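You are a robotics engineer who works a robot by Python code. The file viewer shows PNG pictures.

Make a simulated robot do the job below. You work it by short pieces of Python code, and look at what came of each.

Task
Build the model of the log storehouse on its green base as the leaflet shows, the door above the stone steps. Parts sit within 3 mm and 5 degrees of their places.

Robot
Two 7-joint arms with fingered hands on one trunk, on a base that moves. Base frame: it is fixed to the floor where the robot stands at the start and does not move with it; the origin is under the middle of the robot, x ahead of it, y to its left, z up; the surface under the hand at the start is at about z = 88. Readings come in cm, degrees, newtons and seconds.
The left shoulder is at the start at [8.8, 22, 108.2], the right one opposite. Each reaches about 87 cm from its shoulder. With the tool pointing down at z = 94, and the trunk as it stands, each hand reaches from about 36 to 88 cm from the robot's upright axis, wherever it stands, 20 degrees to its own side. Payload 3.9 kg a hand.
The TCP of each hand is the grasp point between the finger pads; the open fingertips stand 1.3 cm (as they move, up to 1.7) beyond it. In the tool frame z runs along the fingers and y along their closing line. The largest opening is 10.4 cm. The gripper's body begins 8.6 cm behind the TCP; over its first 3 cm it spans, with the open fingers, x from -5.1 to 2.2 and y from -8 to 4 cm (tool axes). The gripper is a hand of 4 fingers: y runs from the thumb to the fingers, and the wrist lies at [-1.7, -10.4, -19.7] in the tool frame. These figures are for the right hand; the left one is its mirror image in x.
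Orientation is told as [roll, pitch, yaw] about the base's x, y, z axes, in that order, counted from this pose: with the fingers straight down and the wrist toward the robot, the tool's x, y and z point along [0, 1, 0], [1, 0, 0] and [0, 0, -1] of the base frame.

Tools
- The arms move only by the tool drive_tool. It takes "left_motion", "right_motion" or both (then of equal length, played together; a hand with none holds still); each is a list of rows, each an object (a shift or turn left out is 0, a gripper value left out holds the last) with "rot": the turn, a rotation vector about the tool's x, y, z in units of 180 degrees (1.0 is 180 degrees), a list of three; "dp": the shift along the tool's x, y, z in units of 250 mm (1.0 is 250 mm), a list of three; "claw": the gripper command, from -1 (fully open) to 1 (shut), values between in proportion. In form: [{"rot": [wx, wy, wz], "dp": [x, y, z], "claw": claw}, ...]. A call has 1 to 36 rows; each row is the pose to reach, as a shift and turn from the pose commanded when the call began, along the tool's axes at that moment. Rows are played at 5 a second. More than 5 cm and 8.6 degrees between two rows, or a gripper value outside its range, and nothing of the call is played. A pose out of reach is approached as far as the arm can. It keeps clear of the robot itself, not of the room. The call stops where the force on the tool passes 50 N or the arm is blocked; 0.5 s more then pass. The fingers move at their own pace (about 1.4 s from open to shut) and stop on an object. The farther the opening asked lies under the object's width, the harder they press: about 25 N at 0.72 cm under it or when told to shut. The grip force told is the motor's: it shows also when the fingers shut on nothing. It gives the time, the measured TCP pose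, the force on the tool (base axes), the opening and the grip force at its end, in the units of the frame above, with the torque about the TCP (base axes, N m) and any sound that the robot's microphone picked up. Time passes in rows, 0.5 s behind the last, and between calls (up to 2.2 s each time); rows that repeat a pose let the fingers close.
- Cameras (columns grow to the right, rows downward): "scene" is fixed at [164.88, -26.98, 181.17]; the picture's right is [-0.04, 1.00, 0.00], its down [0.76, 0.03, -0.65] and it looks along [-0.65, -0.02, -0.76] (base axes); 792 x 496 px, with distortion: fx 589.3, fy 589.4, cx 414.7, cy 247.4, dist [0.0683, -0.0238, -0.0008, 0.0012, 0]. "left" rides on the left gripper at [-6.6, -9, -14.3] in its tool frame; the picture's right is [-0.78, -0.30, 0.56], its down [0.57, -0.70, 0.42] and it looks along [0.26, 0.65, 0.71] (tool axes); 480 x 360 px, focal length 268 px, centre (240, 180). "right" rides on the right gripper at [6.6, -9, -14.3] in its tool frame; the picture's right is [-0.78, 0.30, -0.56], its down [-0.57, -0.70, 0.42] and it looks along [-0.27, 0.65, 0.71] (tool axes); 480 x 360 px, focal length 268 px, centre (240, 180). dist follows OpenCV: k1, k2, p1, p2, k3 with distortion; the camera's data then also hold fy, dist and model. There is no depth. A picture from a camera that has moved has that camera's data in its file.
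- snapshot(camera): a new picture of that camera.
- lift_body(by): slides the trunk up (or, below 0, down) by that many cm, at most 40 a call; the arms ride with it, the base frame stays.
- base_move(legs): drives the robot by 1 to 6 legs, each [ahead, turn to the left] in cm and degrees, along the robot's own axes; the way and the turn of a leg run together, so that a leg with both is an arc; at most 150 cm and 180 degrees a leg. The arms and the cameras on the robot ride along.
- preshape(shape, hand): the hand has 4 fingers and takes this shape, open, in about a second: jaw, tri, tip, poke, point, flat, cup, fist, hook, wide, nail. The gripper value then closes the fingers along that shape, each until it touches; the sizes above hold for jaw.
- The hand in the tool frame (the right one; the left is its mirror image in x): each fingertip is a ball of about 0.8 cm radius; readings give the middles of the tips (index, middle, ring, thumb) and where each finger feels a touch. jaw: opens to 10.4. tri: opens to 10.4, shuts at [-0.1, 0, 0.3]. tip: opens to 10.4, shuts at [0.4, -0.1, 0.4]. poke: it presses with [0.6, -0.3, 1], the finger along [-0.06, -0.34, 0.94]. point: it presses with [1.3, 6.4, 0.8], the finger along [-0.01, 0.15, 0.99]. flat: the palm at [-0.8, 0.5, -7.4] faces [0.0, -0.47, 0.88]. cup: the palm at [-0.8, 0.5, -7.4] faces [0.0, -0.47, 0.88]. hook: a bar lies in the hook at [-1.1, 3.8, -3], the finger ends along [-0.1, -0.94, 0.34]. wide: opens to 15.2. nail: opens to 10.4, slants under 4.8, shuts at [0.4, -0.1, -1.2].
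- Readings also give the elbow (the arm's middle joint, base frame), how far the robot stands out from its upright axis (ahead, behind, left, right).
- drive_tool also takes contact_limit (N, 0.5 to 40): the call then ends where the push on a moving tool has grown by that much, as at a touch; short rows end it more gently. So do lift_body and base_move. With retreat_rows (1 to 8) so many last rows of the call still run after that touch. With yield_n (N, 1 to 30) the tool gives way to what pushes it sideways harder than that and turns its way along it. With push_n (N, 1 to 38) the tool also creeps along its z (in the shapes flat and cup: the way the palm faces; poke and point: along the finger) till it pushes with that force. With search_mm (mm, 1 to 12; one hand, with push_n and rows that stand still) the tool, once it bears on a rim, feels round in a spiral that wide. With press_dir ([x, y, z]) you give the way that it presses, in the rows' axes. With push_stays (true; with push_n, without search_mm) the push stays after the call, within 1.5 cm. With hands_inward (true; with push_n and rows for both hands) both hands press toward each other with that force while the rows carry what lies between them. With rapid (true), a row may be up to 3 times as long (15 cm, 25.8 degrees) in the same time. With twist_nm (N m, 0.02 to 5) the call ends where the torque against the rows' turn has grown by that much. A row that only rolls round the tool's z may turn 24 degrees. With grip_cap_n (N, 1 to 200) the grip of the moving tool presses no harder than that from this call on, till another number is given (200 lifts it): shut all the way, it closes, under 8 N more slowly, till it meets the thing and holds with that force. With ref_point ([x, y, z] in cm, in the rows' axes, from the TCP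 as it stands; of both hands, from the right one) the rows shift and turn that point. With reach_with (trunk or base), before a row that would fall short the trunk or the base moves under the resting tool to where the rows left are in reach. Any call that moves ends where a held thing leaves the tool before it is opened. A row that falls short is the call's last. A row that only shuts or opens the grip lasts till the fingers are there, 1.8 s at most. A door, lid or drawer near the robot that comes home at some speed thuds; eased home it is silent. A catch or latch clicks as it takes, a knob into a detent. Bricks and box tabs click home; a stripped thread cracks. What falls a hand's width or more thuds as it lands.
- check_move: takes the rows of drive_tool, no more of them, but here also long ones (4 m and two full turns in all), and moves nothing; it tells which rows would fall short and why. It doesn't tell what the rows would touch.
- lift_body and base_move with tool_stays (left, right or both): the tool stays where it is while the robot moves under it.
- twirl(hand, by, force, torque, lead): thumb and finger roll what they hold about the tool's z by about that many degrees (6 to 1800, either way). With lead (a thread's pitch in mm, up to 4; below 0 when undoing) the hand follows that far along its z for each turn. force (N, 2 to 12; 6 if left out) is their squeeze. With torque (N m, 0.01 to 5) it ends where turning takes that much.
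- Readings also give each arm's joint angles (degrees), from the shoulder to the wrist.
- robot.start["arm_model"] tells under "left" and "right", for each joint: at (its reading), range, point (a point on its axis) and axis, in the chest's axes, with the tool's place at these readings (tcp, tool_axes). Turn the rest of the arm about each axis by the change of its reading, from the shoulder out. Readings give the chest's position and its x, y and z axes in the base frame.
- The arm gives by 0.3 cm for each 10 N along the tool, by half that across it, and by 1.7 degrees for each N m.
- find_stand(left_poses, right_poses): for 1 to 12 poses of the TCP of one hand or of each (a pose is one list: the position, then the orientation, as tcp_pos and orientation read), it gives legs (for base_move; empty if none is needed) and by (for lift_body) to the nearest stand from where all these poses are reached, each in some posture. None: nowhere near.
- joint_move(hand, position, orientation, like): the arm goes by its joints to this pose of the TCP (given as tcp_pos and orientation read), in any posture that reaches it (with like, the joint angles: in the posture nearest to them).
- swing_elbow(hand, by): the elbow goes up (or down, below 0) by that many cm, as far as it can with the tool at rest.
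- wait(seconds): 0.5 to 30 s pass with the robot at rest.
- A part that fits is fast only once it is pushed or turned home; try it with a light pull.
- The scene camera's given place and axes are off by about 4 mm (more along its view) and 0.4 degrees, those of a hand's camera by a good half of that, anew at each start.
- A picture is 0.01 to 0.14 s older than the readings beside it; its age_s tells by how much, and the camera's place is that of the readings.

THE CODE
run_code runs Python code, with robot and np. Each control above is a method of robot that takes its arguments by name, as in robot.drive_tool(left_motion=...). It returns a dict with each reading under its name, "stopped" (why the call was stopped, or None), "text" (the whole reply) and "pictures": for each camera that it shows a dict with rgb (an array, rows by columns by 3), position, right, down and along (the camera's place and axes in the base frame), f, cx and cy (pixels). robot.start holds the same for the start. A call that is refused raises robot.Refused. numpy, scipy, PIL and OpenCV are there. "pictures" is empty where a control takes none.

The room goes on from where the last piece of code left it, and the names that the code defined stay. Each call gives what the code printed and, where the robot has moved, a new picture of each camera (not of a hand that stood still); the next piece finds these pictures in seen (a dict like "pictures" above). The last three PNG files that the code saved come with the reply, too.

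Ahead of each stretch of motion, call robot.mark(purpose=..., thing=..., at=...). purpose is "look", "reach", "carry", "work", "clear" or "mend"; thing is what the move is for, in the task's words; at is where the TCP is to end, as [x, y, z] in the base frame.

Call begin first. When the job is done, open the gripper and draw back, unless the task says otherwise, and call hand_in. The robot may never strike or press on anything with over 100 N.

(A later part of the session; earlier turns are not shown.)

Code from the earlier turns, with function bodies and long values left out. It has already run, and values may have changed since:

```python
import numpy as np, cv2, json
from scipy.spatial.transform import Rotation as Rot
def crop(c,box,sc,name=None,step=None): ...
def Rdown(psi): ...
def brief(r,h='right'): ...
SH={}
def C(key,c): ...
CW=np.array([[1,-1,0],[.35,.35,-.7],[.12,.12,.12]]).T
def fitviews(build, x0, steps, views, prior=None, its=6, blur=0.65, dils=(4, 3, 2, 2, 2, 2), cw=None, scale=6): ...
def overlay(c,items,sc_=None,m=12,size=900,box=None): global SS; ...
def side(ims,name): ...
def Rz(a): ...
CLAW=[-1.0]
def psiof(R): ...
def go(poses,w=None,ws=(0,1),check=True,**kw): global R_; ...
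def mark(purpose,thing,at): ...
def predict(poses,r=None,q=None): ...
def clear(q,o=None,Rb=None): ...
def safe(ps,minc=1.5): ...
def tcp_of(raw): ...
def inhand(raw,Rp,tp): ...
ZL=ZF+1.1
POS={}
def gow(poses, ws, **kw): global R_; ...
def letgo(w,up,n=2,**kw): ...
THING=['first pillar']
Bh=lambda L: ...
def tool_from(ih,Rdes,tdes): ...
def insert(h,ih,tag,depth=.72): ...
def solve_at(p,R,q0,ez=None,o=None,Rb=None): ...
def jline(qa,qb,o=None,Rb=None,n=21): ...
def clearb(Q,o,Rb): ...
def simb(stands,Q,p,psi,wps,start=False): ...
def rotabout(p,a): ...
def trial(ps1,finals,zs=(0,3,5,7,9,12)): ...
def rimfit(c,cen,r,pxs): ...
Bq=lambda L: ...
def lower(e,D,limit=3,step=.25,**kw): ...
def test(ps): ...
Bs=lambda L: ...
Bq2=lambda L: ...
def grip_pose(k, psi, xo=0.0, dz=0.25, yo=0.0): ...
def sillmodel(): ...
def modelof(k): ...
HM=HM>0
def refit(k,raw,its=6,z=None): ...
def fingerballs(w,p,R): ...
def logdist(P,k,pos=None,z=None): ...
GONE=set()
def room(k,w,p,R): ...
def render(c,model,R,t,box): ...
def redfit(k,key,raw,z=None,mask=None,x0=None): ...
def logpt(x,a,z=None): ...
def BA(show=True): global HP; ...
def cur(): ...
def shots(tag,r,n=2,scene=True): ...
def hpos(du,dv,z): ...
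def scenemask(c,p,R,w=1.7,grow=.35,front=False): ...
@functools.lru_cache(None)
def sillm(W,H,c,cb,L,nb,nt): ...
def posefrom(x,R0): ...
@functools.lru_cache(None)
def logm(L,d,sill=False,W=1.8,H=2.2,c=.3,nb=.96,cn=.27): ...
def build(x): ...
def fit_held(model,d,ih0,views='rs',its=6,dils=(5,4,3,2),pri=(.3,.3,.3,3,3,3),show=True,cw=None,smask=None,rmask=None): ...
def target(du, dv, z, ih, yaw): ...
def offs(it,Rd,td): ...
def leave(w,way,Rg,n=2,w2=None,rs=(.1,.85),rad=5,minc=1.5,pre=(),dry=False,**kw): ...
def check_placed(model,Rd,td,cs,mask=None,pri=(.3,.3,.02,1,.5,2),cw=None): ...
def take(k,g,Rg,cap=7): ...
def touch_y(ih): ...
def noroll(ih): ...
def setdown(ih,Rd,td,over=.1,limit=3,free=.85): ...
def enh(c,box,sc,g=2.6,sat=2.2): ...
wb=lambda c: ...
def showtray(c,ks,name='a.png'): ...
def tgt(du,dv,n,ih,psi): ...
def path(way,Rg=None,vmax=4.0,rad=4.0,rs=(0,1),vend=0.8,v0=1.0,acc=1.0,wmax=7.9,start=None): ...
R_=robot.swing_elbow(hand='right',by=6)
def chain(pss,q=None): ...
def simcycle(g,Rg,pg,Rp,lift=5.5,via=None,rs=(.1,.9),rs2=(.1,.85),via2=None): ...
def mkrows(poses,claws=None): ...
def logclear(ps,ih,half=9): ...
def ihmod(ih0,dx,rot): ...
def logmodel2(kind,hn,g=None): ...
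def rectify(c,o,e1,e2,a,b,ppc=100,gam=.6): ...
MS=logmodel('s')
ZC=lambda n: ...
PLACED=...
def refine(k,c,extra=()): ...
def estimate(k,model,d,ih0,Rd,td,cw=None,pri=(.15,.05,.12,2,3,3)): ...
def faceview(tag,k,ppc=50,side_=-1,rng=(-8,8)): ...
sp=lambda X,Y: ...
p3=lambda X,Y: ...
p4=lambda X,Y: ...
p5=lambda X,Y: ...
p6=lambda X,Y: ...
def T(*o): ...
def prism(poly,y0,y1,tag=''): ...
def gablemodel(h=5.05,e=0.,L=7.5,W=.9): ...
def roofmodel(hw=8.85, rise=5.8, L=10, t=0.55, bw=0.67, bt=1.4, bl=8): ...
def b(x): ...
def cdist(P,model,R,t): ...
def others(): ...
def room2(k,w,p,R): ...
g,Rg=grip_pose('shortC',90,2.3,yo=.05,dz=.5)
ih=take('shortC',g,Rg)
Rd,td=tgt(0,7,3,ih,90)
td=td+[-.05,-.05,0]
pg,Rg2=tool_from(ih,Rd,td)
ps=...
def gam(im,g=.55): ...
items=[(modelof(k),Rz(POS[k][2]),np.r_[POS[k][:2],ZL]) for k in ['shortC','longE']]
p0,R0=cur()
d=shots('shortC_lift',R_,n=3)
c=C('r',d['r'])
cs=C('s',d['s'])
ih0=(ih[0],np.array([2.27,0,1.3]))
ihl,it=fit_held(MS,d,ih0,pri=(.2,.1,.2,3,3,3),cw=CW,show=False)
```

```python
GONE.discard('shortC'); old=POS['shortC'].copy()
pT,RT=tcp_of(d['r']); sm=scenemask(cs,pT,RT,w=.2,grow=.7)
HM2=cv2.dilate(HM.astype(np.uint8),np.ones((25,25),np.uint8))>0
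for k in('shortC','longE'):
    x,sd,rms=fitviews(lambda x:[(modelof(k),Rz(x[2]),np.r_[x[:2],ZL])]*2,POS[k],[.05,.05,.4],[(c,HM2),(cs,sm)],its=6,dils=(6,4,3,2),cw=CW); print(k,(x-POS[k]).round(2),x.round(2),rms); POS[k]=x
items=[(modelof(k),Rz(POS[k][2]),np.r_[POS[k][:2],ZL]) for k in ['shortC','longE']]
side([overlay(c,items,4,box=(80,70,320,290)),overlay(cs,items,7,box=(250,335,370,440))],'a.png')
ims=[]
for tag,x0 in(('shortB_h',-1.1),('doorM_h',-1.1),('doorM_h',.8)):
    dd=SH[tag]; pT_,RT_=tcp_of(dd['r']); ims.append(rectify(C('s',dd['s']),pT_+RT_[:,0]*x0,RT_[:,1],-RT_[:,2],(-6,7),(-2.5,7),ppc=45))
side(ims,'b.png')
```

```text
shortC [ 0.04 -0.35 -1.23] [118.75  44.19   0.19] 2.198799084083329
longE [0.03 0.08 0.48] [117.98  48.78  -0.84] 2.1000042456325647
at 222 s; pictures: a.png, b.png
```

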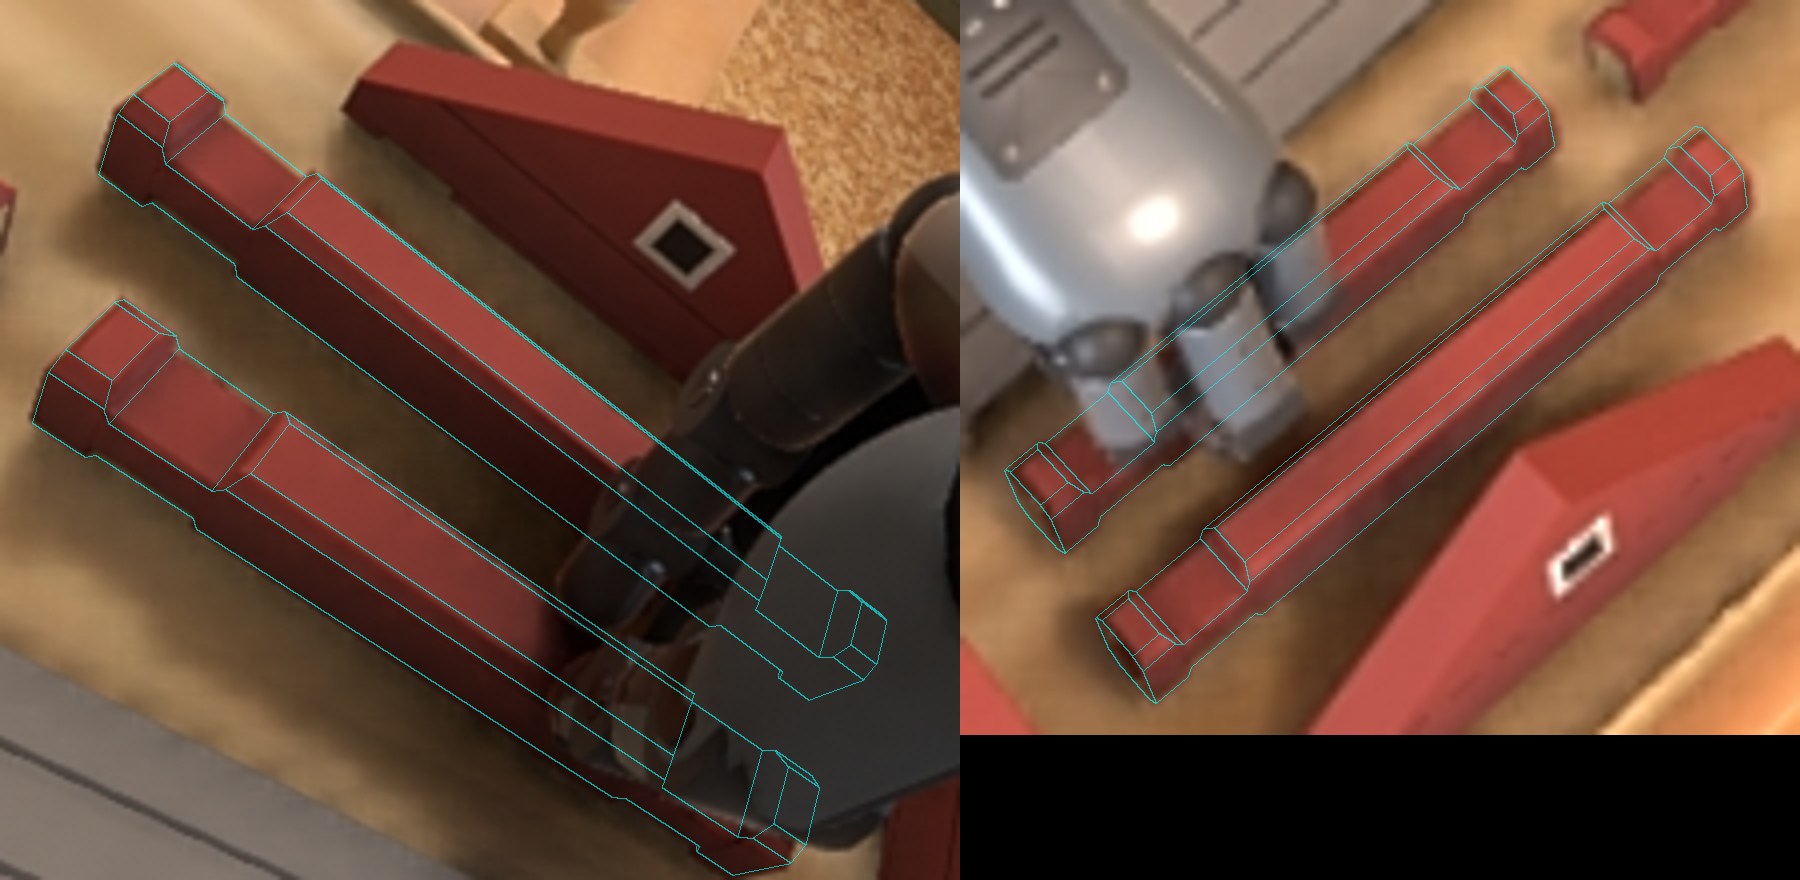

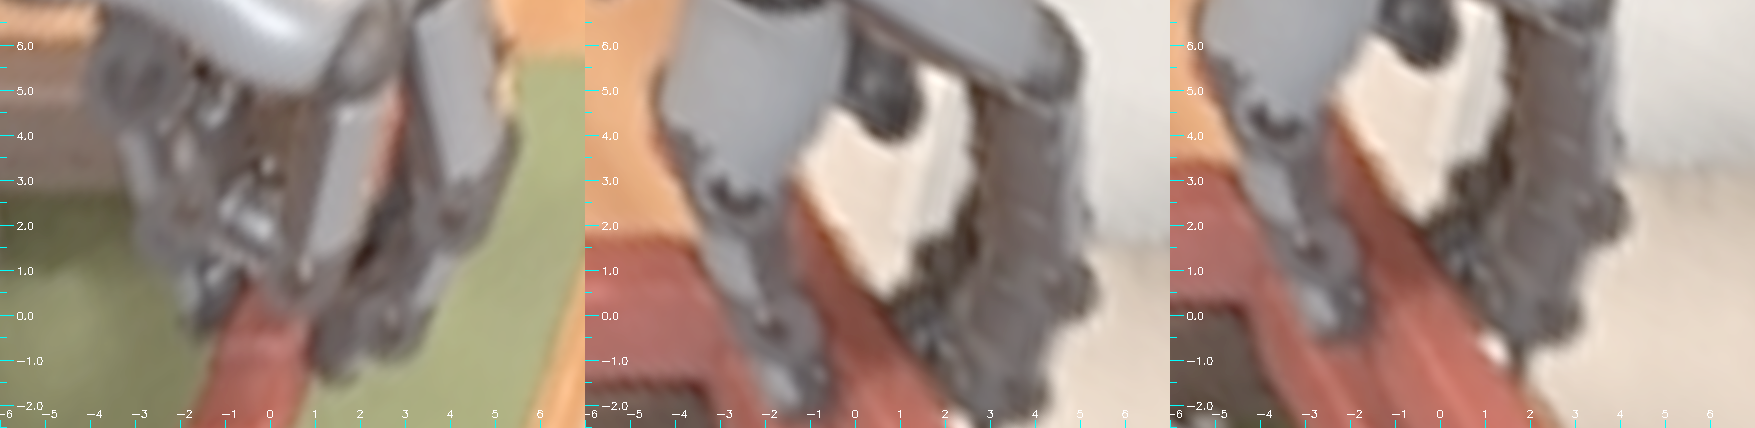

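```python
def fingerballs(w,p,R):
    s=w/2+.75; out=[((.88,s,.38),.74),((.88,s+.7,-.3),.9),((.88,s+1.6,-2.4),1.1)]
    out+=[((-1.1,s,.38),.76),((-1.1,s+1.3,0),.9),((-1.1,s+2.6,-2.2),1.1)]
    out+=[((0,-s,.33),.76),((0,-s-.6,-.9),.95),((0,-s-1.3,-2.6),1.05),((0,-s-1.8,-4.5),1.35),((-3,-.7,-5.4),1.0),((-3.3,2.2,-2.8),1.1),((-1.1,s+1.95,-1.1),.9)]
    return [(p+R@np.array(a),r) for a,r in out]
Rg=Rdown(90.2); u_=119.5; p0,R0=cur()
way=[(p0[0]-.1,p0[1],92.35),(p0[0]-.6,44.2,92.7),(u_+.2,44.1,92.7),(u_,44.05,92.3),(u_,44.05,91.8),(u_,44.03,91.35),(u_,43.8,91.1),(u_,43.58,90.85),(u_,43.52,90.6),(u_,43.52,90.36)]
for w in way[4:]: print(w,room2('shortC',2.3,np.array(w),Rg))
mark('mend',THING[0],np.array(way[-1]))
ps=[(np.array(w),Rg) for w in way]; safe(ps)
gow(ps,[0]+[2.4]*(len(ps)-1),contact_limit=3); print(cur()[0].round(2))
d=shots('shortC_in',R_,n=3); c=C('r',d['r']); cs=C('s',d['s']); pT,RT=tcp_of(d['r']); sm=scenemask(cs,pT,RT,w=2.3,grow=.5)
for k in('shortC','longE'):
    x0=POS[k]+([0,-.4,0] if k=='shortC' else 0)
    x,sd,rms=fitviews(lambda x:[(modelof(k),Rz(x[2]),np.r_[x[:2],ZL])]*2,x0,[.05,.05,.4],[(c,HM),(cs,sm)],its=6,dils=(6,4,3,2),cw=CW); print(k,(x-POS[k]).round(2),x.round(2),rms); POS[k]=x
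items=[(modelof(k),Rz(POS[k][2]),np.r_[POS[k][:2],ZL]) for k in ['shortC','longE']]
side([overlay(c,items,4,box=(80,70,320,290)),overlay(cs,items,7,box=(250,335,370,440))],'a.png')
```

```text
(119.5, 44.05, 91.8) {'longE': 0.33, 'roof': 1.73}
(119.5, 44.03, 91.35) {'longE': 0.0, 'roof': 1.39}
(119.5, 43.8, 91.1) {'longE': 0.05, 'roof': 1.05}
(119.5, 43.58, 90.85) {'longE': 0.18, 'roof': 0.72}
(119.5, 43.52, 90.6) {'longE': 0.19, 'roof': 0.52}
(119.5, 43.52, 90.36) {'longE': -0.01, 'roof': 0.4}
pred q [-42.  41.  44.  71.  71. -40. -17.] err 0.0 clear 33.8 rows 10 max dq 3.0
t 224.7 stop None | uv [119.45  43.43  90.34] ori [0.0, -0.1, 47.5] psi 90.1 F [0.1, 0.5, 0.0] w 2.31 gf 0.0 
   q [-42.2, 40.5, 44.1, 70.9, 70.8, -39.6, -16.8] elbow [106.   3. 121.] base [38.38, -64.92, 97.4] chest [38.5, -65.08, 136.02]
   tips [[0.83, 2.0, 0.41], [-1.08, 2.0, 0.4], [-2.97, -0.67, -5.43], [-0.07, -2.13, 0.31]] {}
[119.49  43.49  90.32]
shortC [-0.04 -0.41 -0.99] [118.71  43.78  -0.8 ] 2.3007010775589527
longE [-0.01 -0.02  0.33] [117.97  48.76  -0.51] 2.275855608168977
at 225 s; pictures: scene, right, a.png
```

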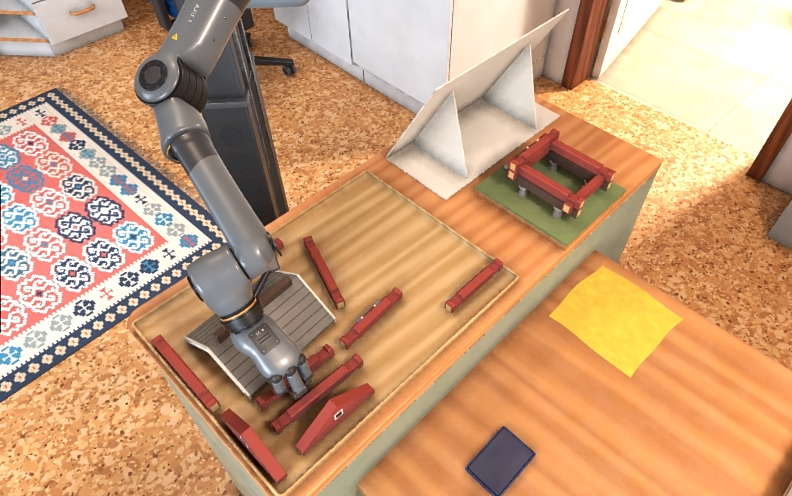

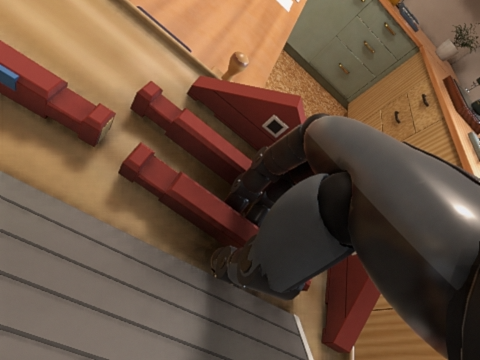

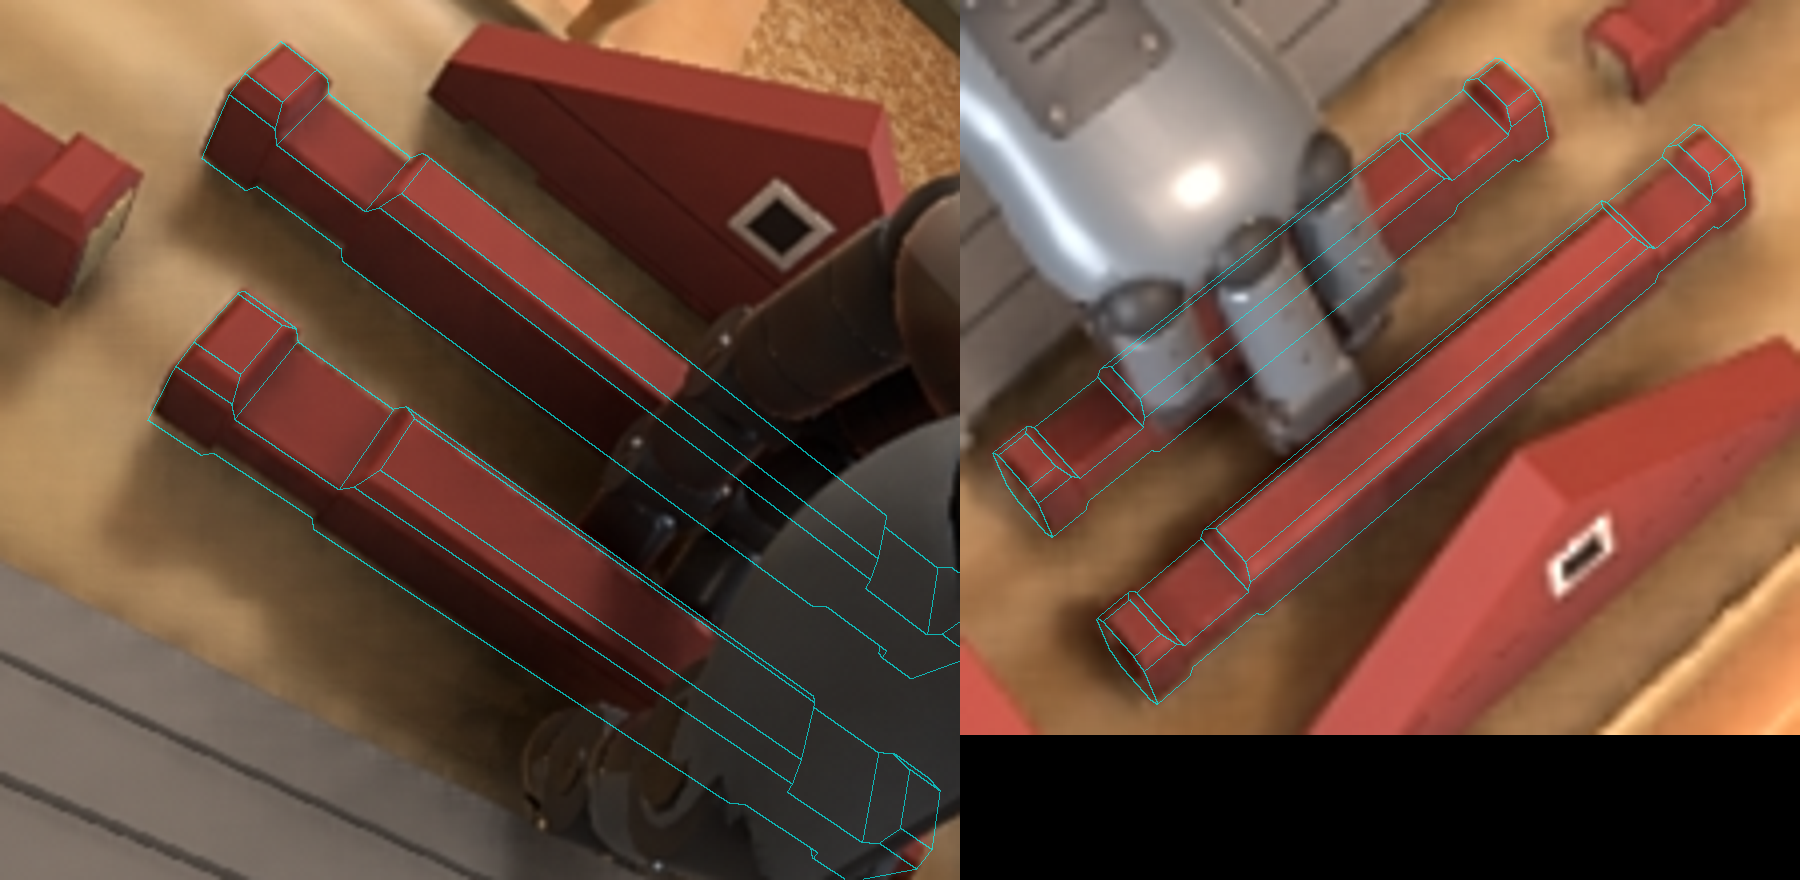

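```python
p0,R0=cur()
R_=robot.drive_tool(right_motion=mkrows([(p0+[0,.15,0],R0)]*2,[1.,1.]),grip_cap_n=7); CLAW[0]=1.0; brief(R_); print(R_['right_fingertips'],R_['right_touch'])
GONE.add('shortC'); d=shots('shortC_grip',R_,scene=True)
tt=R_['right_touch']; Rp,tp=inhand(d['r'],Rz(psiof(cur()[1])-90),np.r_[POS['shortC'][:2],ZL]); tp[1]=((tt[0][1]+tt[1][1])/2+tt[3][1])/2; ih0=(Rp,tp); print(tp.round(2))
Rd,td=tgt(0,7,3,ih0,90); td=td+[-.05,-.05,0]; pg,Rg2=tool_from(ih0,Rd,td); print(td,pg,psiof(Rg2))
p0,R0=cur(); via=pg+[13,0,4.6]
ps1=path([p0+[0,0,8],np.array([100,52,101.]),via],Rg2,rad=6,rs=(.2,.8),v0=.5,vend=.6)
trial(ps1,[(pg+[2,0,3.5],Rg2),(pg+[0,0,1.8],Rg2),(pg,Rg2)],zs=(0,7,9,11,13)); test(ps1)
```

```text
t 225.6 stop None | uv [119.54  43.62  90.33] ori [-0.1, -0.1, 47.6] psi 90.2 F [-0.6, 0.2, 0.7] w 1.29 gf 7.4 
   q [-41.9, 40.8, 44.0, 70.5, 70.9, -39.6, -17.0] elbow [107.   3. 121.] base [38.38, -64.92, 97.4] chest [38.49, -65.09, 136.02]
[[0.8, 1.41, 0.45], [-1.08, 1.38, 0.41], [-3.01, -0.7, -5.54], [0.04, -1.82, 0.21]] [[0.74, 0.79, 0.4], [-1.07, 0.66, 0.44], None, [-0.01, -1.1, 0.31]]
[ 0.8  -0.19  0.63]
[51.49506238 55.79547469 97.75      ] [52.29340752 55.98356405 98.38195449] 90.15933681678162
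to via: err 0.0 clear 5.0 elbow z 117 [  7.  49.  -3.  92.  18. -76.  58.] 19
  swing 0 err 0.0 clear -1.8 [ 27.  39. -19.  71.  11. -72.  65.]
  swing 7 err 0.0 clear 1.7 [ 30.  50. -34.  74.  22. -69.  75.]
  swing 9 err 0.0 clear 2.4 [ 32.  52. -38.  75.  25. -68.  78.]
  swing 11 err 0.0 clear 3.1 [ 33.  54. -42.  75.  27. -67.  80.]
  swing 13 err 0.0 clear 3.7 [ 35.  57. -46.  76.  30. -66.  82.]
pred [  7.  49.  -3.  92.  18. -76.  58.] err 0.0 clear 5.0 rows 19 dq 8.0 min|j6| 40.0 | every row is in reach
at 226 s; pictures: scene, right
```

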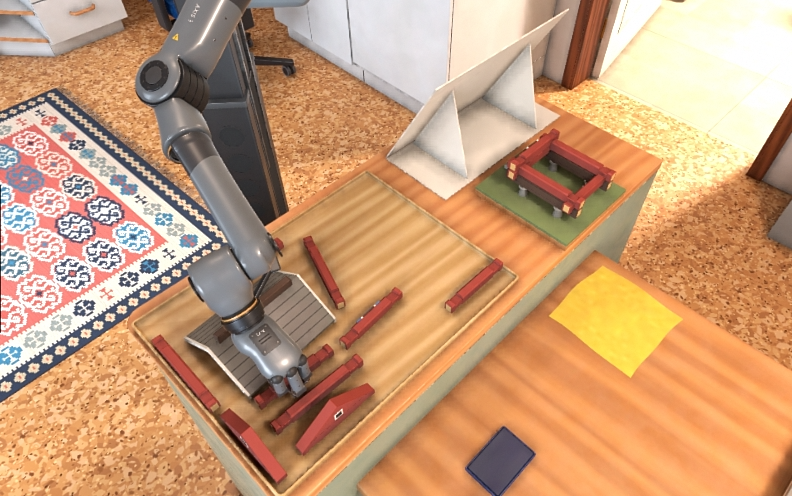

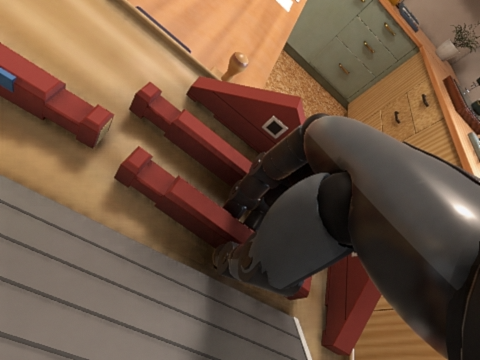

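```python
mark('carry',THING[0],pg)
via=pg+[15,0,4.6]
ps1=path([p0+[0,0,8],np.array([100,52,101.]),via],Rg2,rad=6,rs=(.2,.8),v0=.5,vend=.6)
r=go(safe(ps1)); assert r['stopped'] is None
ez=R_['right_elbow'][2]
R_=robot.swing_elbow(hand='right',by=float(128-ez)); brief(R_)
r=go(safe(path([pg+[3,0,3.8],pg+[0,0,1.8]],Rg2,rad=3,v0=.8,vend=.4),2))
d=shots('shortC_h',R_); ih=estimate('shortC',MS,d,ih0,Rd,td)
```

```text
pred q [  4.  50.  -0.  94.  20. -75.  56.] err 0.0 clear 5.9 rows 19 max dq 8.0
t 229.9 stop None | uv [ 67.24  56.05 102.91] ori [-0.1, -0.1, 47.5] psi 90.1 F [0.0, 0.2, 0.0] w 1.11 gf 7.2 
   q [5.0, 48.2, 0.5, 93.4, 18.5, -75.2, 55.3] elbow [ 91.  19. 117.] base [38.38, -64.93, 97.4] chest [38.48, -65.05, 136.0]
   tips [[0.8, 1.41, 0.45], [-1.08, 1.38, 0.41], [-2.97, -0.36, -6.44], [0.04, -1.67, 0.4]] {'right_touch': [[0.75, 0.75, 0.52], [-1.11, 0.65, 0.27], None, [-0.01, -0.97, 0.31]]} torque [0.03, 0.02, -0.04]
t 231.2 stop None | uv [ 67.28  56.05 102.94] ori [0.0, -0.2, 47.5] psi 90.1 F [1.1, -0.1, 0.1] w 1.16 gf 7.2 
   q [6.2, 75.5, -22.3, 96.7, 36.0, -63.2, 77.2] elbow [ 96.  23. 128.] base [38.38, -64.92, 97.4] chest [38.51, -65.16, 135.81]
pred q [ 32.  54. -38.  77.  27. -70.  78.] err 0.0 clear 3.5 rows 7 max dq 6.0
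t 233.0 stop None | uv [ 52.3   55.9  100.32] ori [-0.1, 0.1, 47.5] psi 90.1 F [-0.3, -0.6, -1.3] w 1.16 gf 6.6 
   q [32.4, 54.3, -38.3, 77.3, 26.9, -70.5, 77.6] elbow [ 83.  26. 123.] base [38.38, -64.93, 97.4] chest [38.47, -64.96, 136.13]
   tips [[0.72, 1.27, 0.54], [-1.08, 1.38, 0.41], [-2.97, -0.36, -6.44], [-0.04, -1.61, 0.33]] {'right_touch': [[0.9, 0.87, 0.52], [-1.1, 0.67, 0.31], None, [0.03, -0.95, 0.33]]} torque [0.0, -0.01, 0.01]
fit change (tool axes) [-0.03  0.19  0.2  -2.29 -2.14  2.28] rms 2.2 in tool [0.77 0.01 0.83]
fit change (tool axes) [-0.01  0.03  0.09  1.21 -5.9   4.01] rms 2.2 in tool [ 0.79 -0.16  0.72]
fit change (tool axes) [ 0.02  0.02  0.03  0.9  -0.1   2.3 ] rms 2.6 in tool [ 0.82 -0.17  0.66]
diff [ 3.5 -3.8  1.7] scene [ 0.9 -0.1  2.3] -> rot [ 1.4 -2.3  2. ] t [ 0.81 -0.13  0.66]
part - place: shift [-0.04  0.02  1.9 ] turn about u,v,z [-1.6 -2.3 -2. ]
at 233 s; pictures: scene, right, a.png
```

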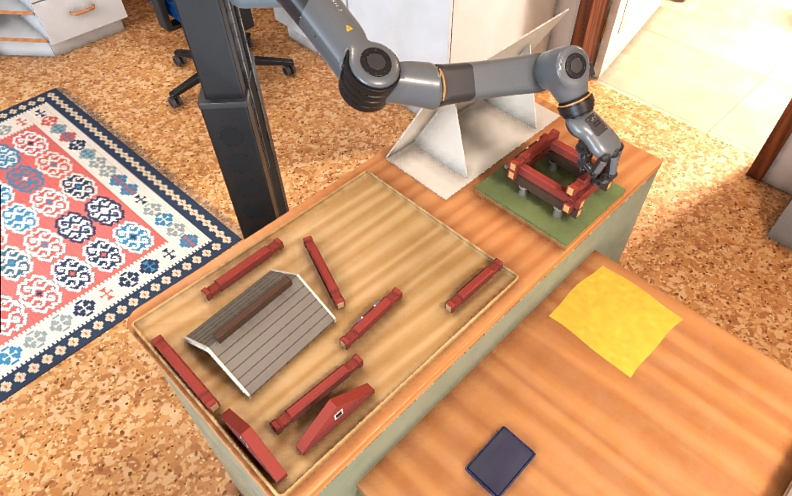

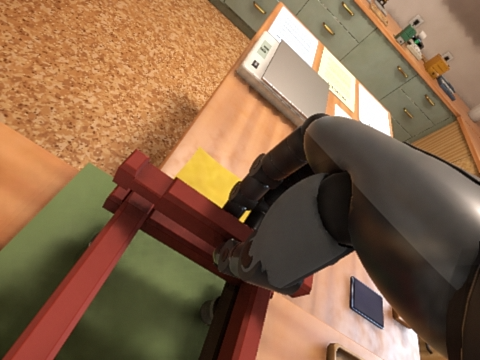

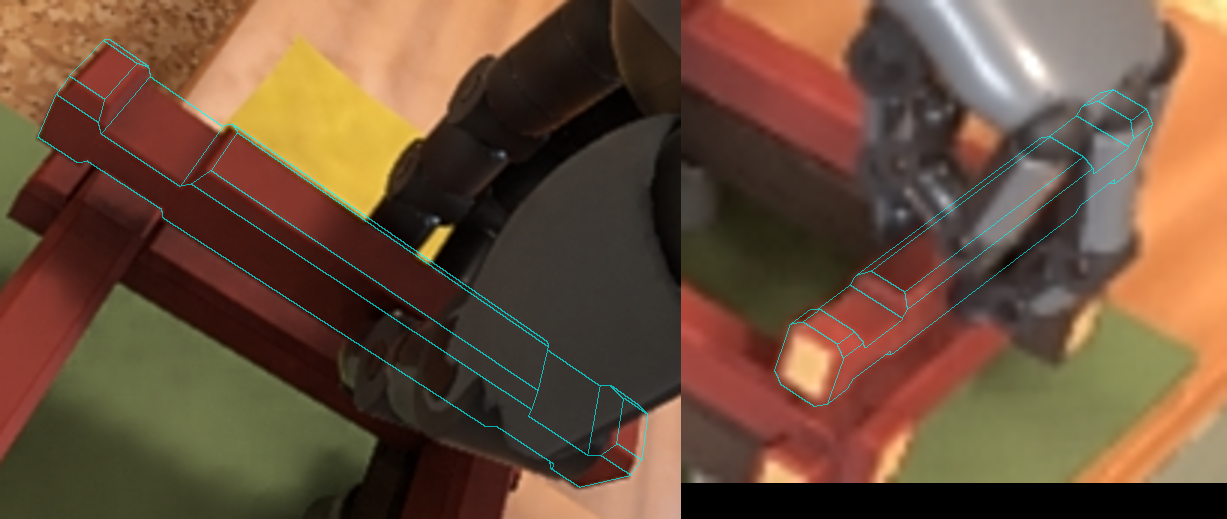

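```python
setdown(ih,Rd,td,free=1.2)
d=shots('shortC_d',R_); ih2=estimate('shortC',MS,d,ih0,Rd,td)
```

```text
pred q [ 29.  54. -38.  77.  24. -64.  79.] err 0.0 clear 2.6 rows 9 max dq 2.0
t 235.8 stop stopped in row 9 (right hand): the force on the tool changed by as much as was asked; the commanded pose now lies on the row's line, as far along as the tool got | uv [52.37 55.95 98.49] ori [2.0, -1.4, 49.7] psi 92.3 F [0.0, 0.7, 0.9] w 1.21 gf 7.4 
   q [29.4, 54.2, -38.1, 77.1, 24.5, -64.6, 78.4] elbow [ 84.  25. 122.] base [38.38, -64.92, 97.4] chest [38.47, -65.0, 136.13]
   tips [[0.72, 1.27, 0.54], [-1.08, 1.38, 0.41], [-2.97, -0.36, -6.44], [-0.04, -1.61, 0.33]] {'right_touch': [[0.82, 0.82, 0.5], [-1.13, 0.73, 0.35], None, [-0.04, -0.96, 0.3]]} torque [0.0, -0.02, 0.0]
tool - aim [0.06 0.02 0.09] [-0.1 -0.2  0.2]
fit change (tool axes) [-0.03  0.19  0.2  -2.29 -2.14  2.28] rms 2.2 in tool [0.77 0.01 0.83]
fit change (tool axes) [ 0.01  0.23  0.25  0.65 -2.74  0.93] rms 2.2 in tool [0.81 0.04 0.88]
fit change (tool axes) [-0.29 -0.03  0.09 -0.58  1.3  -0.75] rms 2.6 in tool [ 0.51 -0.22  0.72]
diff [ 2.9 -0.6 -1.4] scene [-0.6  1.3 -0.7] -> rot [ 1.2  0.2 -1.1] t [ 0.69 -0.08  0.73]
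part - place: shift [0.17 0.07 0.02] turn about u,v,z [0.1 2.2 3.3]
at 236 s; pictures: scene, right, a.png
```

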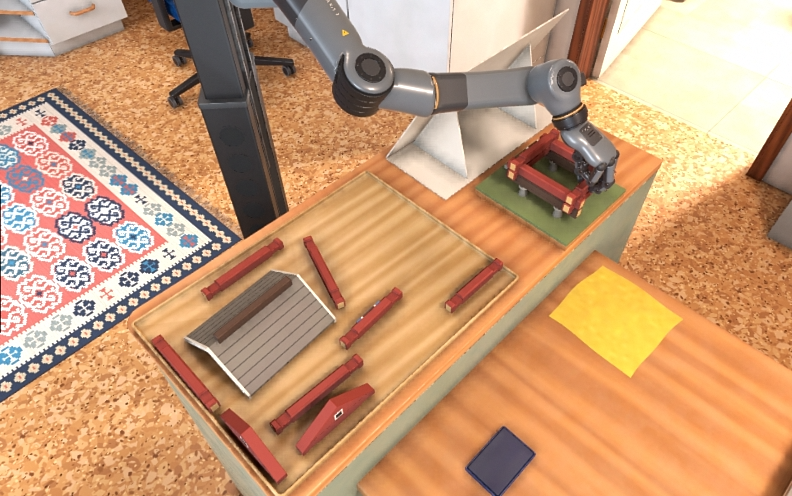

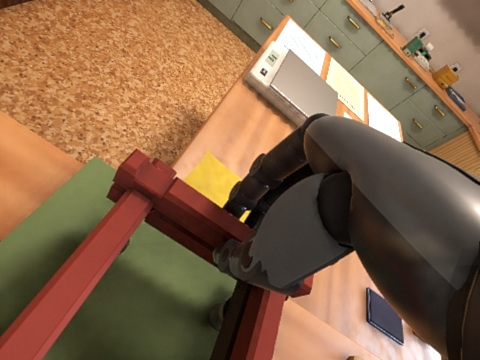

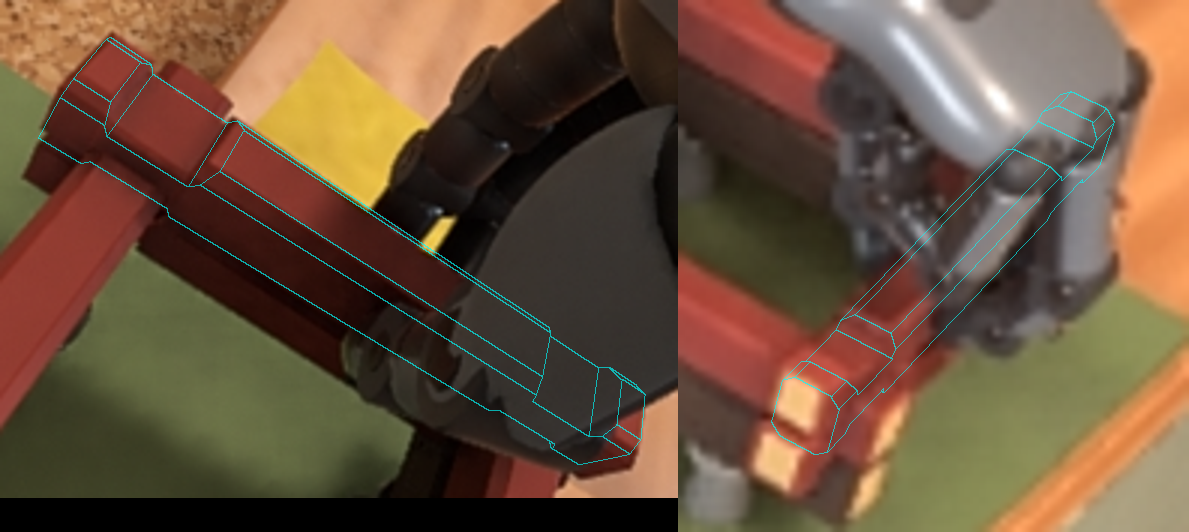

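```python
PLACED.append((MS,Rd,np.r_[td[:2],ZC(3)]))
def grip_pose(k,psi,xo=0.,dz=.25,yo=0.,tilt=0.):
    # tilt>0 leans the hand toward the thumb's side (fingers up)
    u,v,a=POS[k]; psi=a+90+180*np.round((psi-a-90)/180); R=Rdown(psi)@Rot.from_euler('x',-tilt,degrees=True).as_matrix()
    return np.array([u,v,ZL+dz])-R@[xo,yo,.36],R
g_,R1=grip_pose('longF',0,tilt=10); print(R1@[0,1,0],R1@[0,0,-1])
for k,psi,xos in [('longC',161,(0,1.5)),('longD',91,(0,2)),('longD',271,(0,-2)),('longF',0,(0,2.5,3.5)),('longF',180,(-2.5,-3.5))]:
    for xo in xos:
        for tilt in((0,) if k!='longF' else (0,-12 if psi==0 else 12)):
            g_,R1=grip_pose(k,psi,xo,dz=.25,tilt=tilt)
            sw=min(min(room2(k,2.5,g_+np.array([0,0,h]),R1).values(),default=9) for h in(0,1,2,3))
            print(k,psi,xo,tilt,g_.round(1),room2(k,2.5,g_,R1),'sweep',sw)
```

```text
[ 0.98479336 -0.00532498  0.17364818] [-1.73645639e-01  9.38937939e-04  9.84807753e-01]
longC 161 0 0 [100.9  29.7  90.3] {'roof': 1.47} sweep 1.47
longC 161 1.5 0 [101.4  31.1  90.3] {'roof': 0.78} sweep 0.78
longD 91 0 0 [111.3  18.1  90.3] {'roof': 0.25} sweep 0.25
longD 91 2 0 [113.3  18.1  90.3] {'roof': 0.32} sweep 0.32
longD 271 0 0 [111.3  18.1  90.3] {'roof': 1.29} sweep 1.29
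longD 271 -2 0 [113.3  18.1  90.3] {'roof': 1.35} sweep 1.35
longF 0 0 0 [131.3  29.9  90.3] {'roof': -0.43} sweep -0.43
longF 0 0 -12 [131.4  29.9  90.3] {'roof': 0.49} sweep 0.49
longF 0 2.5 0 [131.3  27.4  90.3] {'roof': -0.12} sweep -0.12
longF 0 2.5 -12 [131.4  27.4  90.3] {'roof': 0.72} sweep 0.72
longF 0 3.5 0 [131.3  26.4  90.3] {'roof': 0.28} sweep 0.28
longF 0 3.5 -12 [131.4  26.4  90.3] {'roof': 0.66} sweep 0.66
longF 180 -2.5 0 [131.3  27.4  90.3] {'roof': -2.1} sweep -2.1
longF 180 -2.5 12 [131.4  27.4  90.3] {'roof': -0.65} sweep -0.65
longF 180 -3.5 0 [131.3  26.4  90.3] {'roof': -0.9} sweep -0.9
longF 180 -3.5 12 [131.4  26.4  90.3] {'roof': -0.49} sweep -0.49
at 236 s; pictures: none, as the robot has not moved
```

```python
A=np.array
for k,psi,xo,via,rs in [('longC',161,0,[A([78,57,103.]),A([96,48,100.])],(.05,.5)),('longC',161,0,[A([82,57,102.]),A([99,48,99.])],(.4,.9)),('longD',91,0,[A([85,55,102.]),A([104,35,102.])],(.1,.9)),('longD',271,0,[A([78,54,103.]),A([100,30,101.])],(.05,.85))]:
    g,Rg=grip_pose(k,psi,xo,yo=-.05,dz=.25); print(k,psi)
    for du in(-5.5,5.5): simcycle(g,Rg,hpos(du,0,ZC(4)+.65),Rdown(180),lift=4.5,via=via+[g+[0,0,8]],rs=rs,via2=[A([82,44,104.])])
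    try: leave(2.8,[4.5]+via+[g+[0,0,8],g+[0,0,4]],Rg,rs=rs,rad=5,dry=True)
    except Exception as e: print(e)
```

```text
longC 161
  seg 22 err 0.9 clear 3.1 elbow z 126 [-61.  35.  43. 107. 101. -63. -74.] dq 26 |j6| 29
  seg 3 err 0.0 clear 32.3 elbow z 124 [-57.  35.  38. 101.  99. -61. -77.] dq 2 |j6| 61
  seg 20 err 0.0 clear 6.2 elbow z 123 [ 34.  53. -25.  74.  80. -60. -35.] dq 10 |j6| 58
  seg 2 err 0.0 clear 5.3 elbow z 123 [ 33.  52. -26.  71.  80. -59. -36.] dq 1 |j6| 59
  seg 22 err 0.9 clear 3.1 elbow z 126 [-61.  35.  43. 107. 101. -63. -74.] dq 26 |j6| 29
  seg 3 err 0.0 clear 32.3 elbow z 124 [-57.  35.  38. 101.  99. -61. -77.] dq 2 |j6| 61
  seg 18 err 0.0 clear 11.2 elbow z 124 [ 15.  64. -13.  86.  88. -61. -40.] dq 10 |j6| 61
  seg 2 err 0.0 clear 10.4 elbow z 124 [ 15.  62. -14.  84.  87. -59. -41.] dq 1 |j6| 59
pred [-61.  35.  43. 107. 101. -63. -74.] err 0.9 clear 2.7 rows 24 dq 26.0 min|j6| 29.0 | every row is in reach
longC 161
  seg 22 err 89.1 clear 3.1 elbow z 126 [-61.  38.  36.  85. -67.  61.  83.] dq 74 |j6| 13
  seg 3 err 0.0 clear 32.3 elbow z 124 [-57.  37.  32.  80. -68.  60.  79.] dq 2 |j6| 60
  seg 20 err 0.0 clear 7.8 elbow z 124 [ 37.  53. -27.  50. -87.  60. 120.] dq 10 |j6| 58
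  seg 2 err 0.0 clear 6.9 elbow z 123 [ 36.  51. -27.  47. -87.  58. 118.] dq 1 |j6| 58
  seg 22 err 89.1 clear 3.1 elbow z 126 [-61.  38.  36.  85. -67.  61.  83.] dq 74 |j6| 13
  seg 3 err 0.0 clear 32.3 elbow z 124 [-57.  37.  32.  80. -68.  60.  79.] dq 2 |j6| 60
  seg 18 err 0.0 clear 11.7 elbow z 124 [ 18.  63. -17.  63. -80.  61. 116.] dq 10 |j6| 60
  seg 2 err 0.0 clear 11.6 elbow z 124 [ 18.  62. -18.  61. -80.  60. 114.] dq 1 |j6| 60
pred [-61.  38.  36.  85. -67.  61.  83.] err 89.1 clear 2.7 rows 24 dq 74.0 min|j6| 13.0 | every row is in reach
longD 91
  seg 24 err 0.2 clear 3.1 elbow z 120 [-62. -12.  55. 124.  60. -52. -26.] dq 13 |j6| 35
  seg 3 err 0.0 clear 34.7 elbow z 119 [-58. -12.  53. 119.  59. -48. -29.] dq 2 |j6| 48
  seg 24 err 0.0 clear 1.9 elbow z 119 [ 31.  41.  -8.  72.  65. -71. -39.] dq 8 |j6| 48
  seg 2 err 0.0 clear 1.2 elbow z 119 [ 30.  40.  -9.  70.  65. -69. -40.] dq 1 |j6| 69
  seg 24 err 0.2 clear 3.1 elbow z 120 [-62. -12.  55. 124.  60. -52. -26.] dq 13 |j6| 35
  seg 3 err 0.0 clear 34.7 elbow z 119 [-58. -12.  53. 119.  59. -48. -29.] dq 2 |j6| 48
  seg 22 err 0.0 clear 8.2 elbow z 119 [ 14.  49.   2.  85.  73. -73. -42.] dq 7 |j6| 48
  seg 2 err 0.0 clear 7.6 elbow z 118 [ 14.  48.   1.  83.  72. -72. -44.] dq 1 |j6| 72
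pred [-62. -12.  55. 124.  60. -52. -26.] err 0.2 clear 2.7 rows 26 dq 13.0 min|j6| 35.0 | right hand would fall short: row 24, 25, 26 (row 24: the arm would meet the robot's body; short by 2.6 cm and 0.0 degrees; another posture of the arm reaches the last pose; with reach_with the robot looks for a place fro
longD 271
  seg 30 err 0.5 clear 3.1 elbow z 127 [ -62.   37.   36.  108.   71. -108. -166.] dq 29 |j6| 23
  seg 3 err 0.0 clear 30.2 elbow z 125 [ -58.   37.   31.  103.   68. -104. -167.] dq 2 |j6| 104
  seg 24 err 0.0 clear 3.3 elbow z 120 [ 31.  45. -14.  73.  70. -68. -37.] dq 9 |j6| 68
  seg 2 err 0.0 clear 2.5 elbow z 120 [ 31.  44. -14.  71.  70. -66. -39.] dq 1 |j6| 66
  seg 30 err 0.5 clear 3.1 elbow z 127 [ -62.   37.   36.  108.   71. -108. -166.] dq 29 |j6| 23
  seg 3 err 0.0 clear 30.2 elbow z 125 [ -58.   37.   31.  103.   68. -104. -167.] dq 2 |j6| 104
  seg 22 err 0.0 clear 8.9 elbow z 120 [ 14.  52.  -1.  85.  76. -71. -42.] dq 9 |j6| 71
  seg 2 err 0.0 clear 8.1 elbow z 119 [ 14.  51.  -2.  83.  75. -69. -43.] dq 1 |j6| 69
pred [ -62.   37.   36.  108.   71. -108. -166.] err 0.5 clear 2.7 rows 32 dq 29.0 min|j6| 23.0 | every row is in reach
at 236 s; pictures: scene
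```

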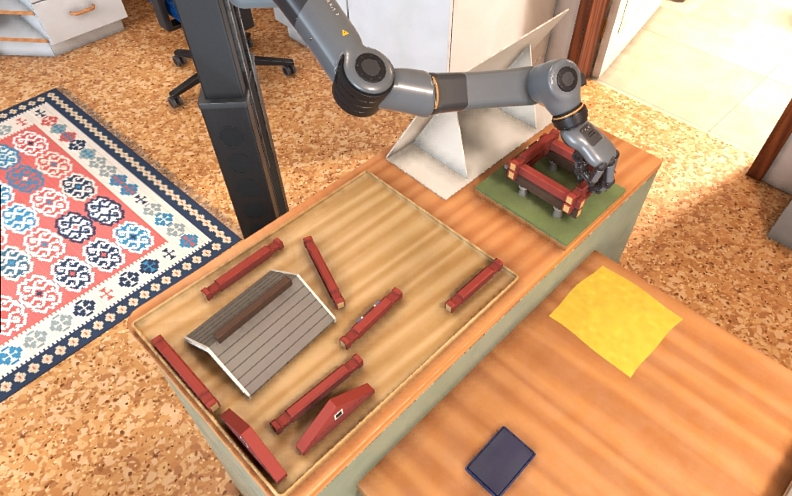

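```python
def leave(w,way,Rg,n=2,w2=None,rs=(.1,.85),rad=5,minc=1.5,dry=False,maxerr=1.6,**kw):
    p0,R0=cur(); ps=[(p0,R0)]*n+path([p0+[0,0,way[0]]]+list(way[1:]),Rg,v0=.5,rs=rs,rad=rad,**kw)
    if dry: return test(ps)
    pr=predict(ps); cl=min(clear(a[0]) for a in pr); e=max(a[1] for a in pr); print('pred',pr[-1][0].round(0),'err %.1f clear %.1f rows %d'%(e,cl,len(ps)))
    if cl<minc or e>maxerr: raise RuntimeError('unsafe path')
    k=len(ps); gow(ps,list(np.interp(np.arange(k),[n+4,max(n+5,k-5)],[w,w if w2 is None else w2])))
g,Rg=grip_pose('longC',161,0,yo=-.05,dz=.25)
THING[0]='long log'; mark('reach',THING[0],g)
leave(2.8,[4.5,A([78,57,103.]),A([96,48,100.]),g+[0,1,8],g+[0,0,4]],Rg,rs=(.05,.5),rad=5)
d=shots('longC_hover',R_); c=C('r',d['r']); cs=C('s',d['s']); refine('longC',c)
side([overlay(c,[(modelof(k),Rz(POS[k][2]),np.r_[POS[k][:2],ZL]) for k in ['longC']],size=800),overlay(cs,PLACED[-2:],size=700)],'a.png')
```

```text
pred [-62.  36.  42. 107. 102. -62. -74.] err 0.8 clear 2.7 rows 24
t 241.8 stop None | uv [100.88  29.6   93.94] ori [-0.2, -0.1, 118.2] psi 160.8 F [-0.3, 0.5, -0.6] w 2.76 gf 0.0 
   q [-52.7, 25.4, 48.3, 107.6, 90.1, -73.3, -72.7] elbow [106.  -7. 121.] base [38.38, -64.92, 97.4] chest [38.48, -64.98, 136.1]
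   tips [[0.88, 2.13, 0.41], [-1.15, 2.11, 0.43], [-2.95, -0.69, -5.32], [0.01, -2.32, 0.29]] {}
longC moved by [ 0.17 -0.03  0.46] rms 2.0
at 242 s; pictures: scene, right, a.png
```

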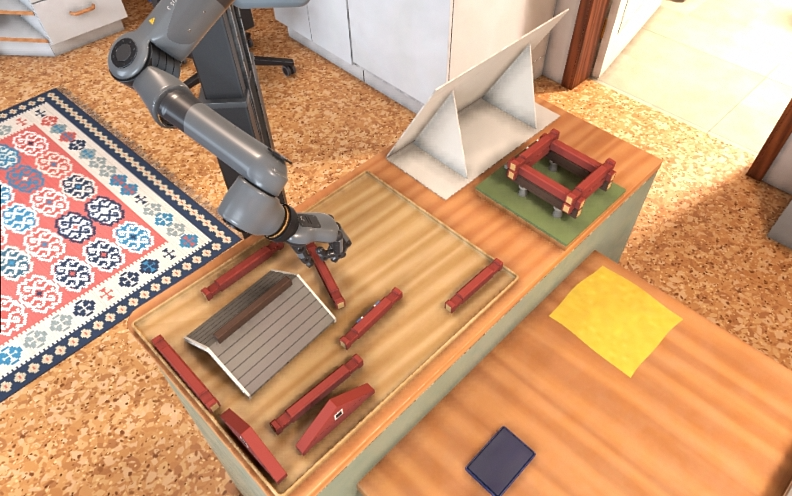

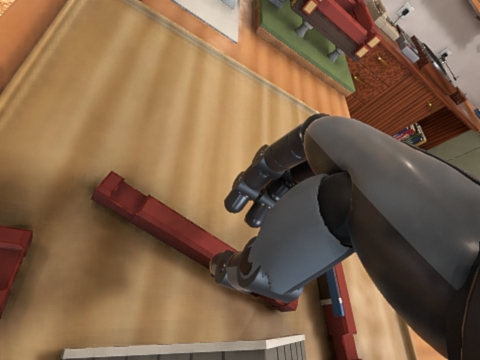

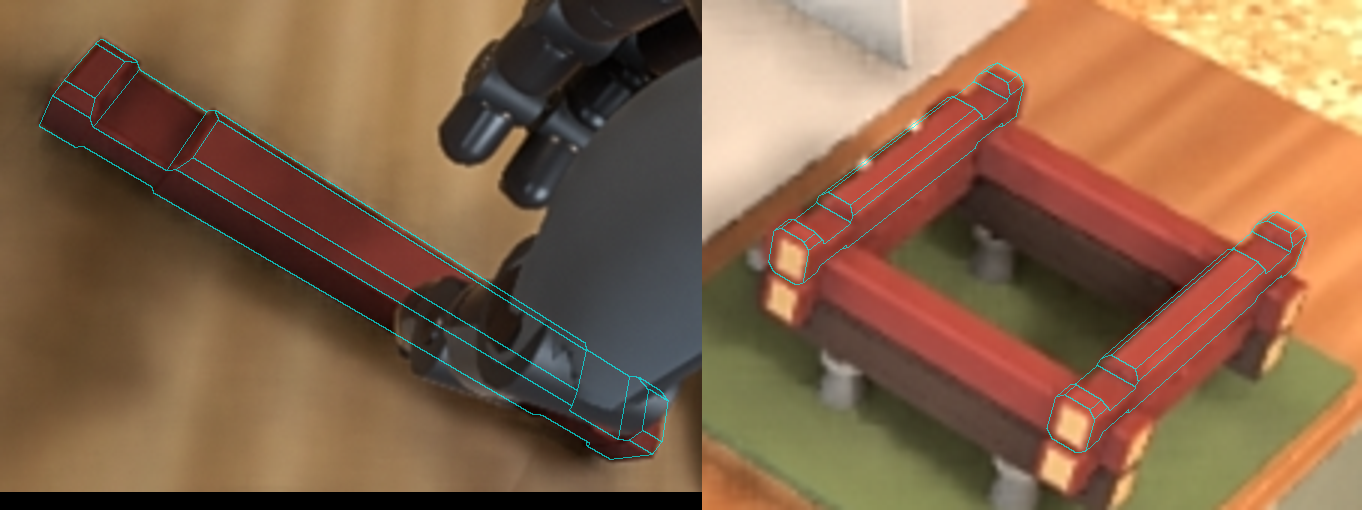

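```python
g,Rg=grip_pose('longC',161,0,yo=-.05,dz=.25)
ih0=take('longC',g,Rg); print(ih0[1].round(2))
p0,R0=cur()
for du in(5.5,-5.5):
    Rd,td=tgt(du,0,4,ih0,180); td=td+[-.05,-.05,0]; pg,Rg2=tool_from(ih0,Rd,td)
    for via in([82,46,104.],[80,52,105.]):
        ps=path([p0+[0,0,8],A(via),pg+[4,0,4.3],pg+[0,0,1.8]],Rg2,rad=6,rs=(.15,.8),v0=.5,vend=.4)
        chain([ps,path([pg],Rg2,vmax=1,start=ps[-1])]); print(logclear(ps,ih0))
```

```text
t 243.9 stop None | uv [100.94  29.62  90.17] ori [-0.2, 0.0, 118.8] psi 161.4 F [0.6, -0.6, -0.2] w 1.33 gf 7.4 
   q [-49.7, 25.2, 45.1, 102.0, 88.4, -71.5, -77.0] elbow [106.  -6. 120.] base [38.38, -64.92, 97.4] chest [38.5, -65.0, 136.1]
   tips [[0.8, 1.49, 0.34], [-1.11, 1.54, 0.37], [-2.92, -0.68, -5.65], [0.01, -1.62, 0.29]] {'right_touch': [[0.77, 0.87, 0.45], [-1.09, 0.89, 0.43], None, [-0.03, -0.88, 0.36]]}
   at [100.96  29.65  90.18] aim [101.    29.64  90.31]
[-0.    0.    0.48]
  seg 18 err 0.0 clear 9.1 elbow z 120 [ 14.  54.  -3.  85.  77. -69. -41.] dq 7 |j6| 69
  seg 2 err 0.0 clear 8.4 elbow z 120 [ 14.  52.  -4.  84.  77. -68. -43.] dq 1 |j6| 68
9.7
  seg 19 err 0.0 clear 9.1 elbow z 120 [ 14.  53.  -3.  85.  77. -69. -41.] dq 7 |j6| 69
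  seg 2 err 0.0 clear 8.4 elbow z 120 [ 14.  52.  -3.  84.  77. -68. -43.] dq 1 |j6| 68
9.8
  seg 21 err 0.0 clear 3.4 elbow z 121 [ 31.  46. -15.  73.  71. -67. -37.] dq 7 |j6| 67
  seg 2 err 0.0 clear 2.6 elbow z 120 [ 31.  45. -15.  71.  70. -65. -39.] dq 1 |j6| 65
9.1
  seg 22 err 0.0 clear 3.4 elbow z 121 [ 31.  46. -14.  73.  71. -67. -37.] dq 7 |j6| 67
  seg 2 err 0.0 clear 2.6 elbow z 120 [ 31.  44. -15.  71.  70. -65. -39.] dq 1 |j6| 65
11.0
at 244 s; pictures: scene, right
```

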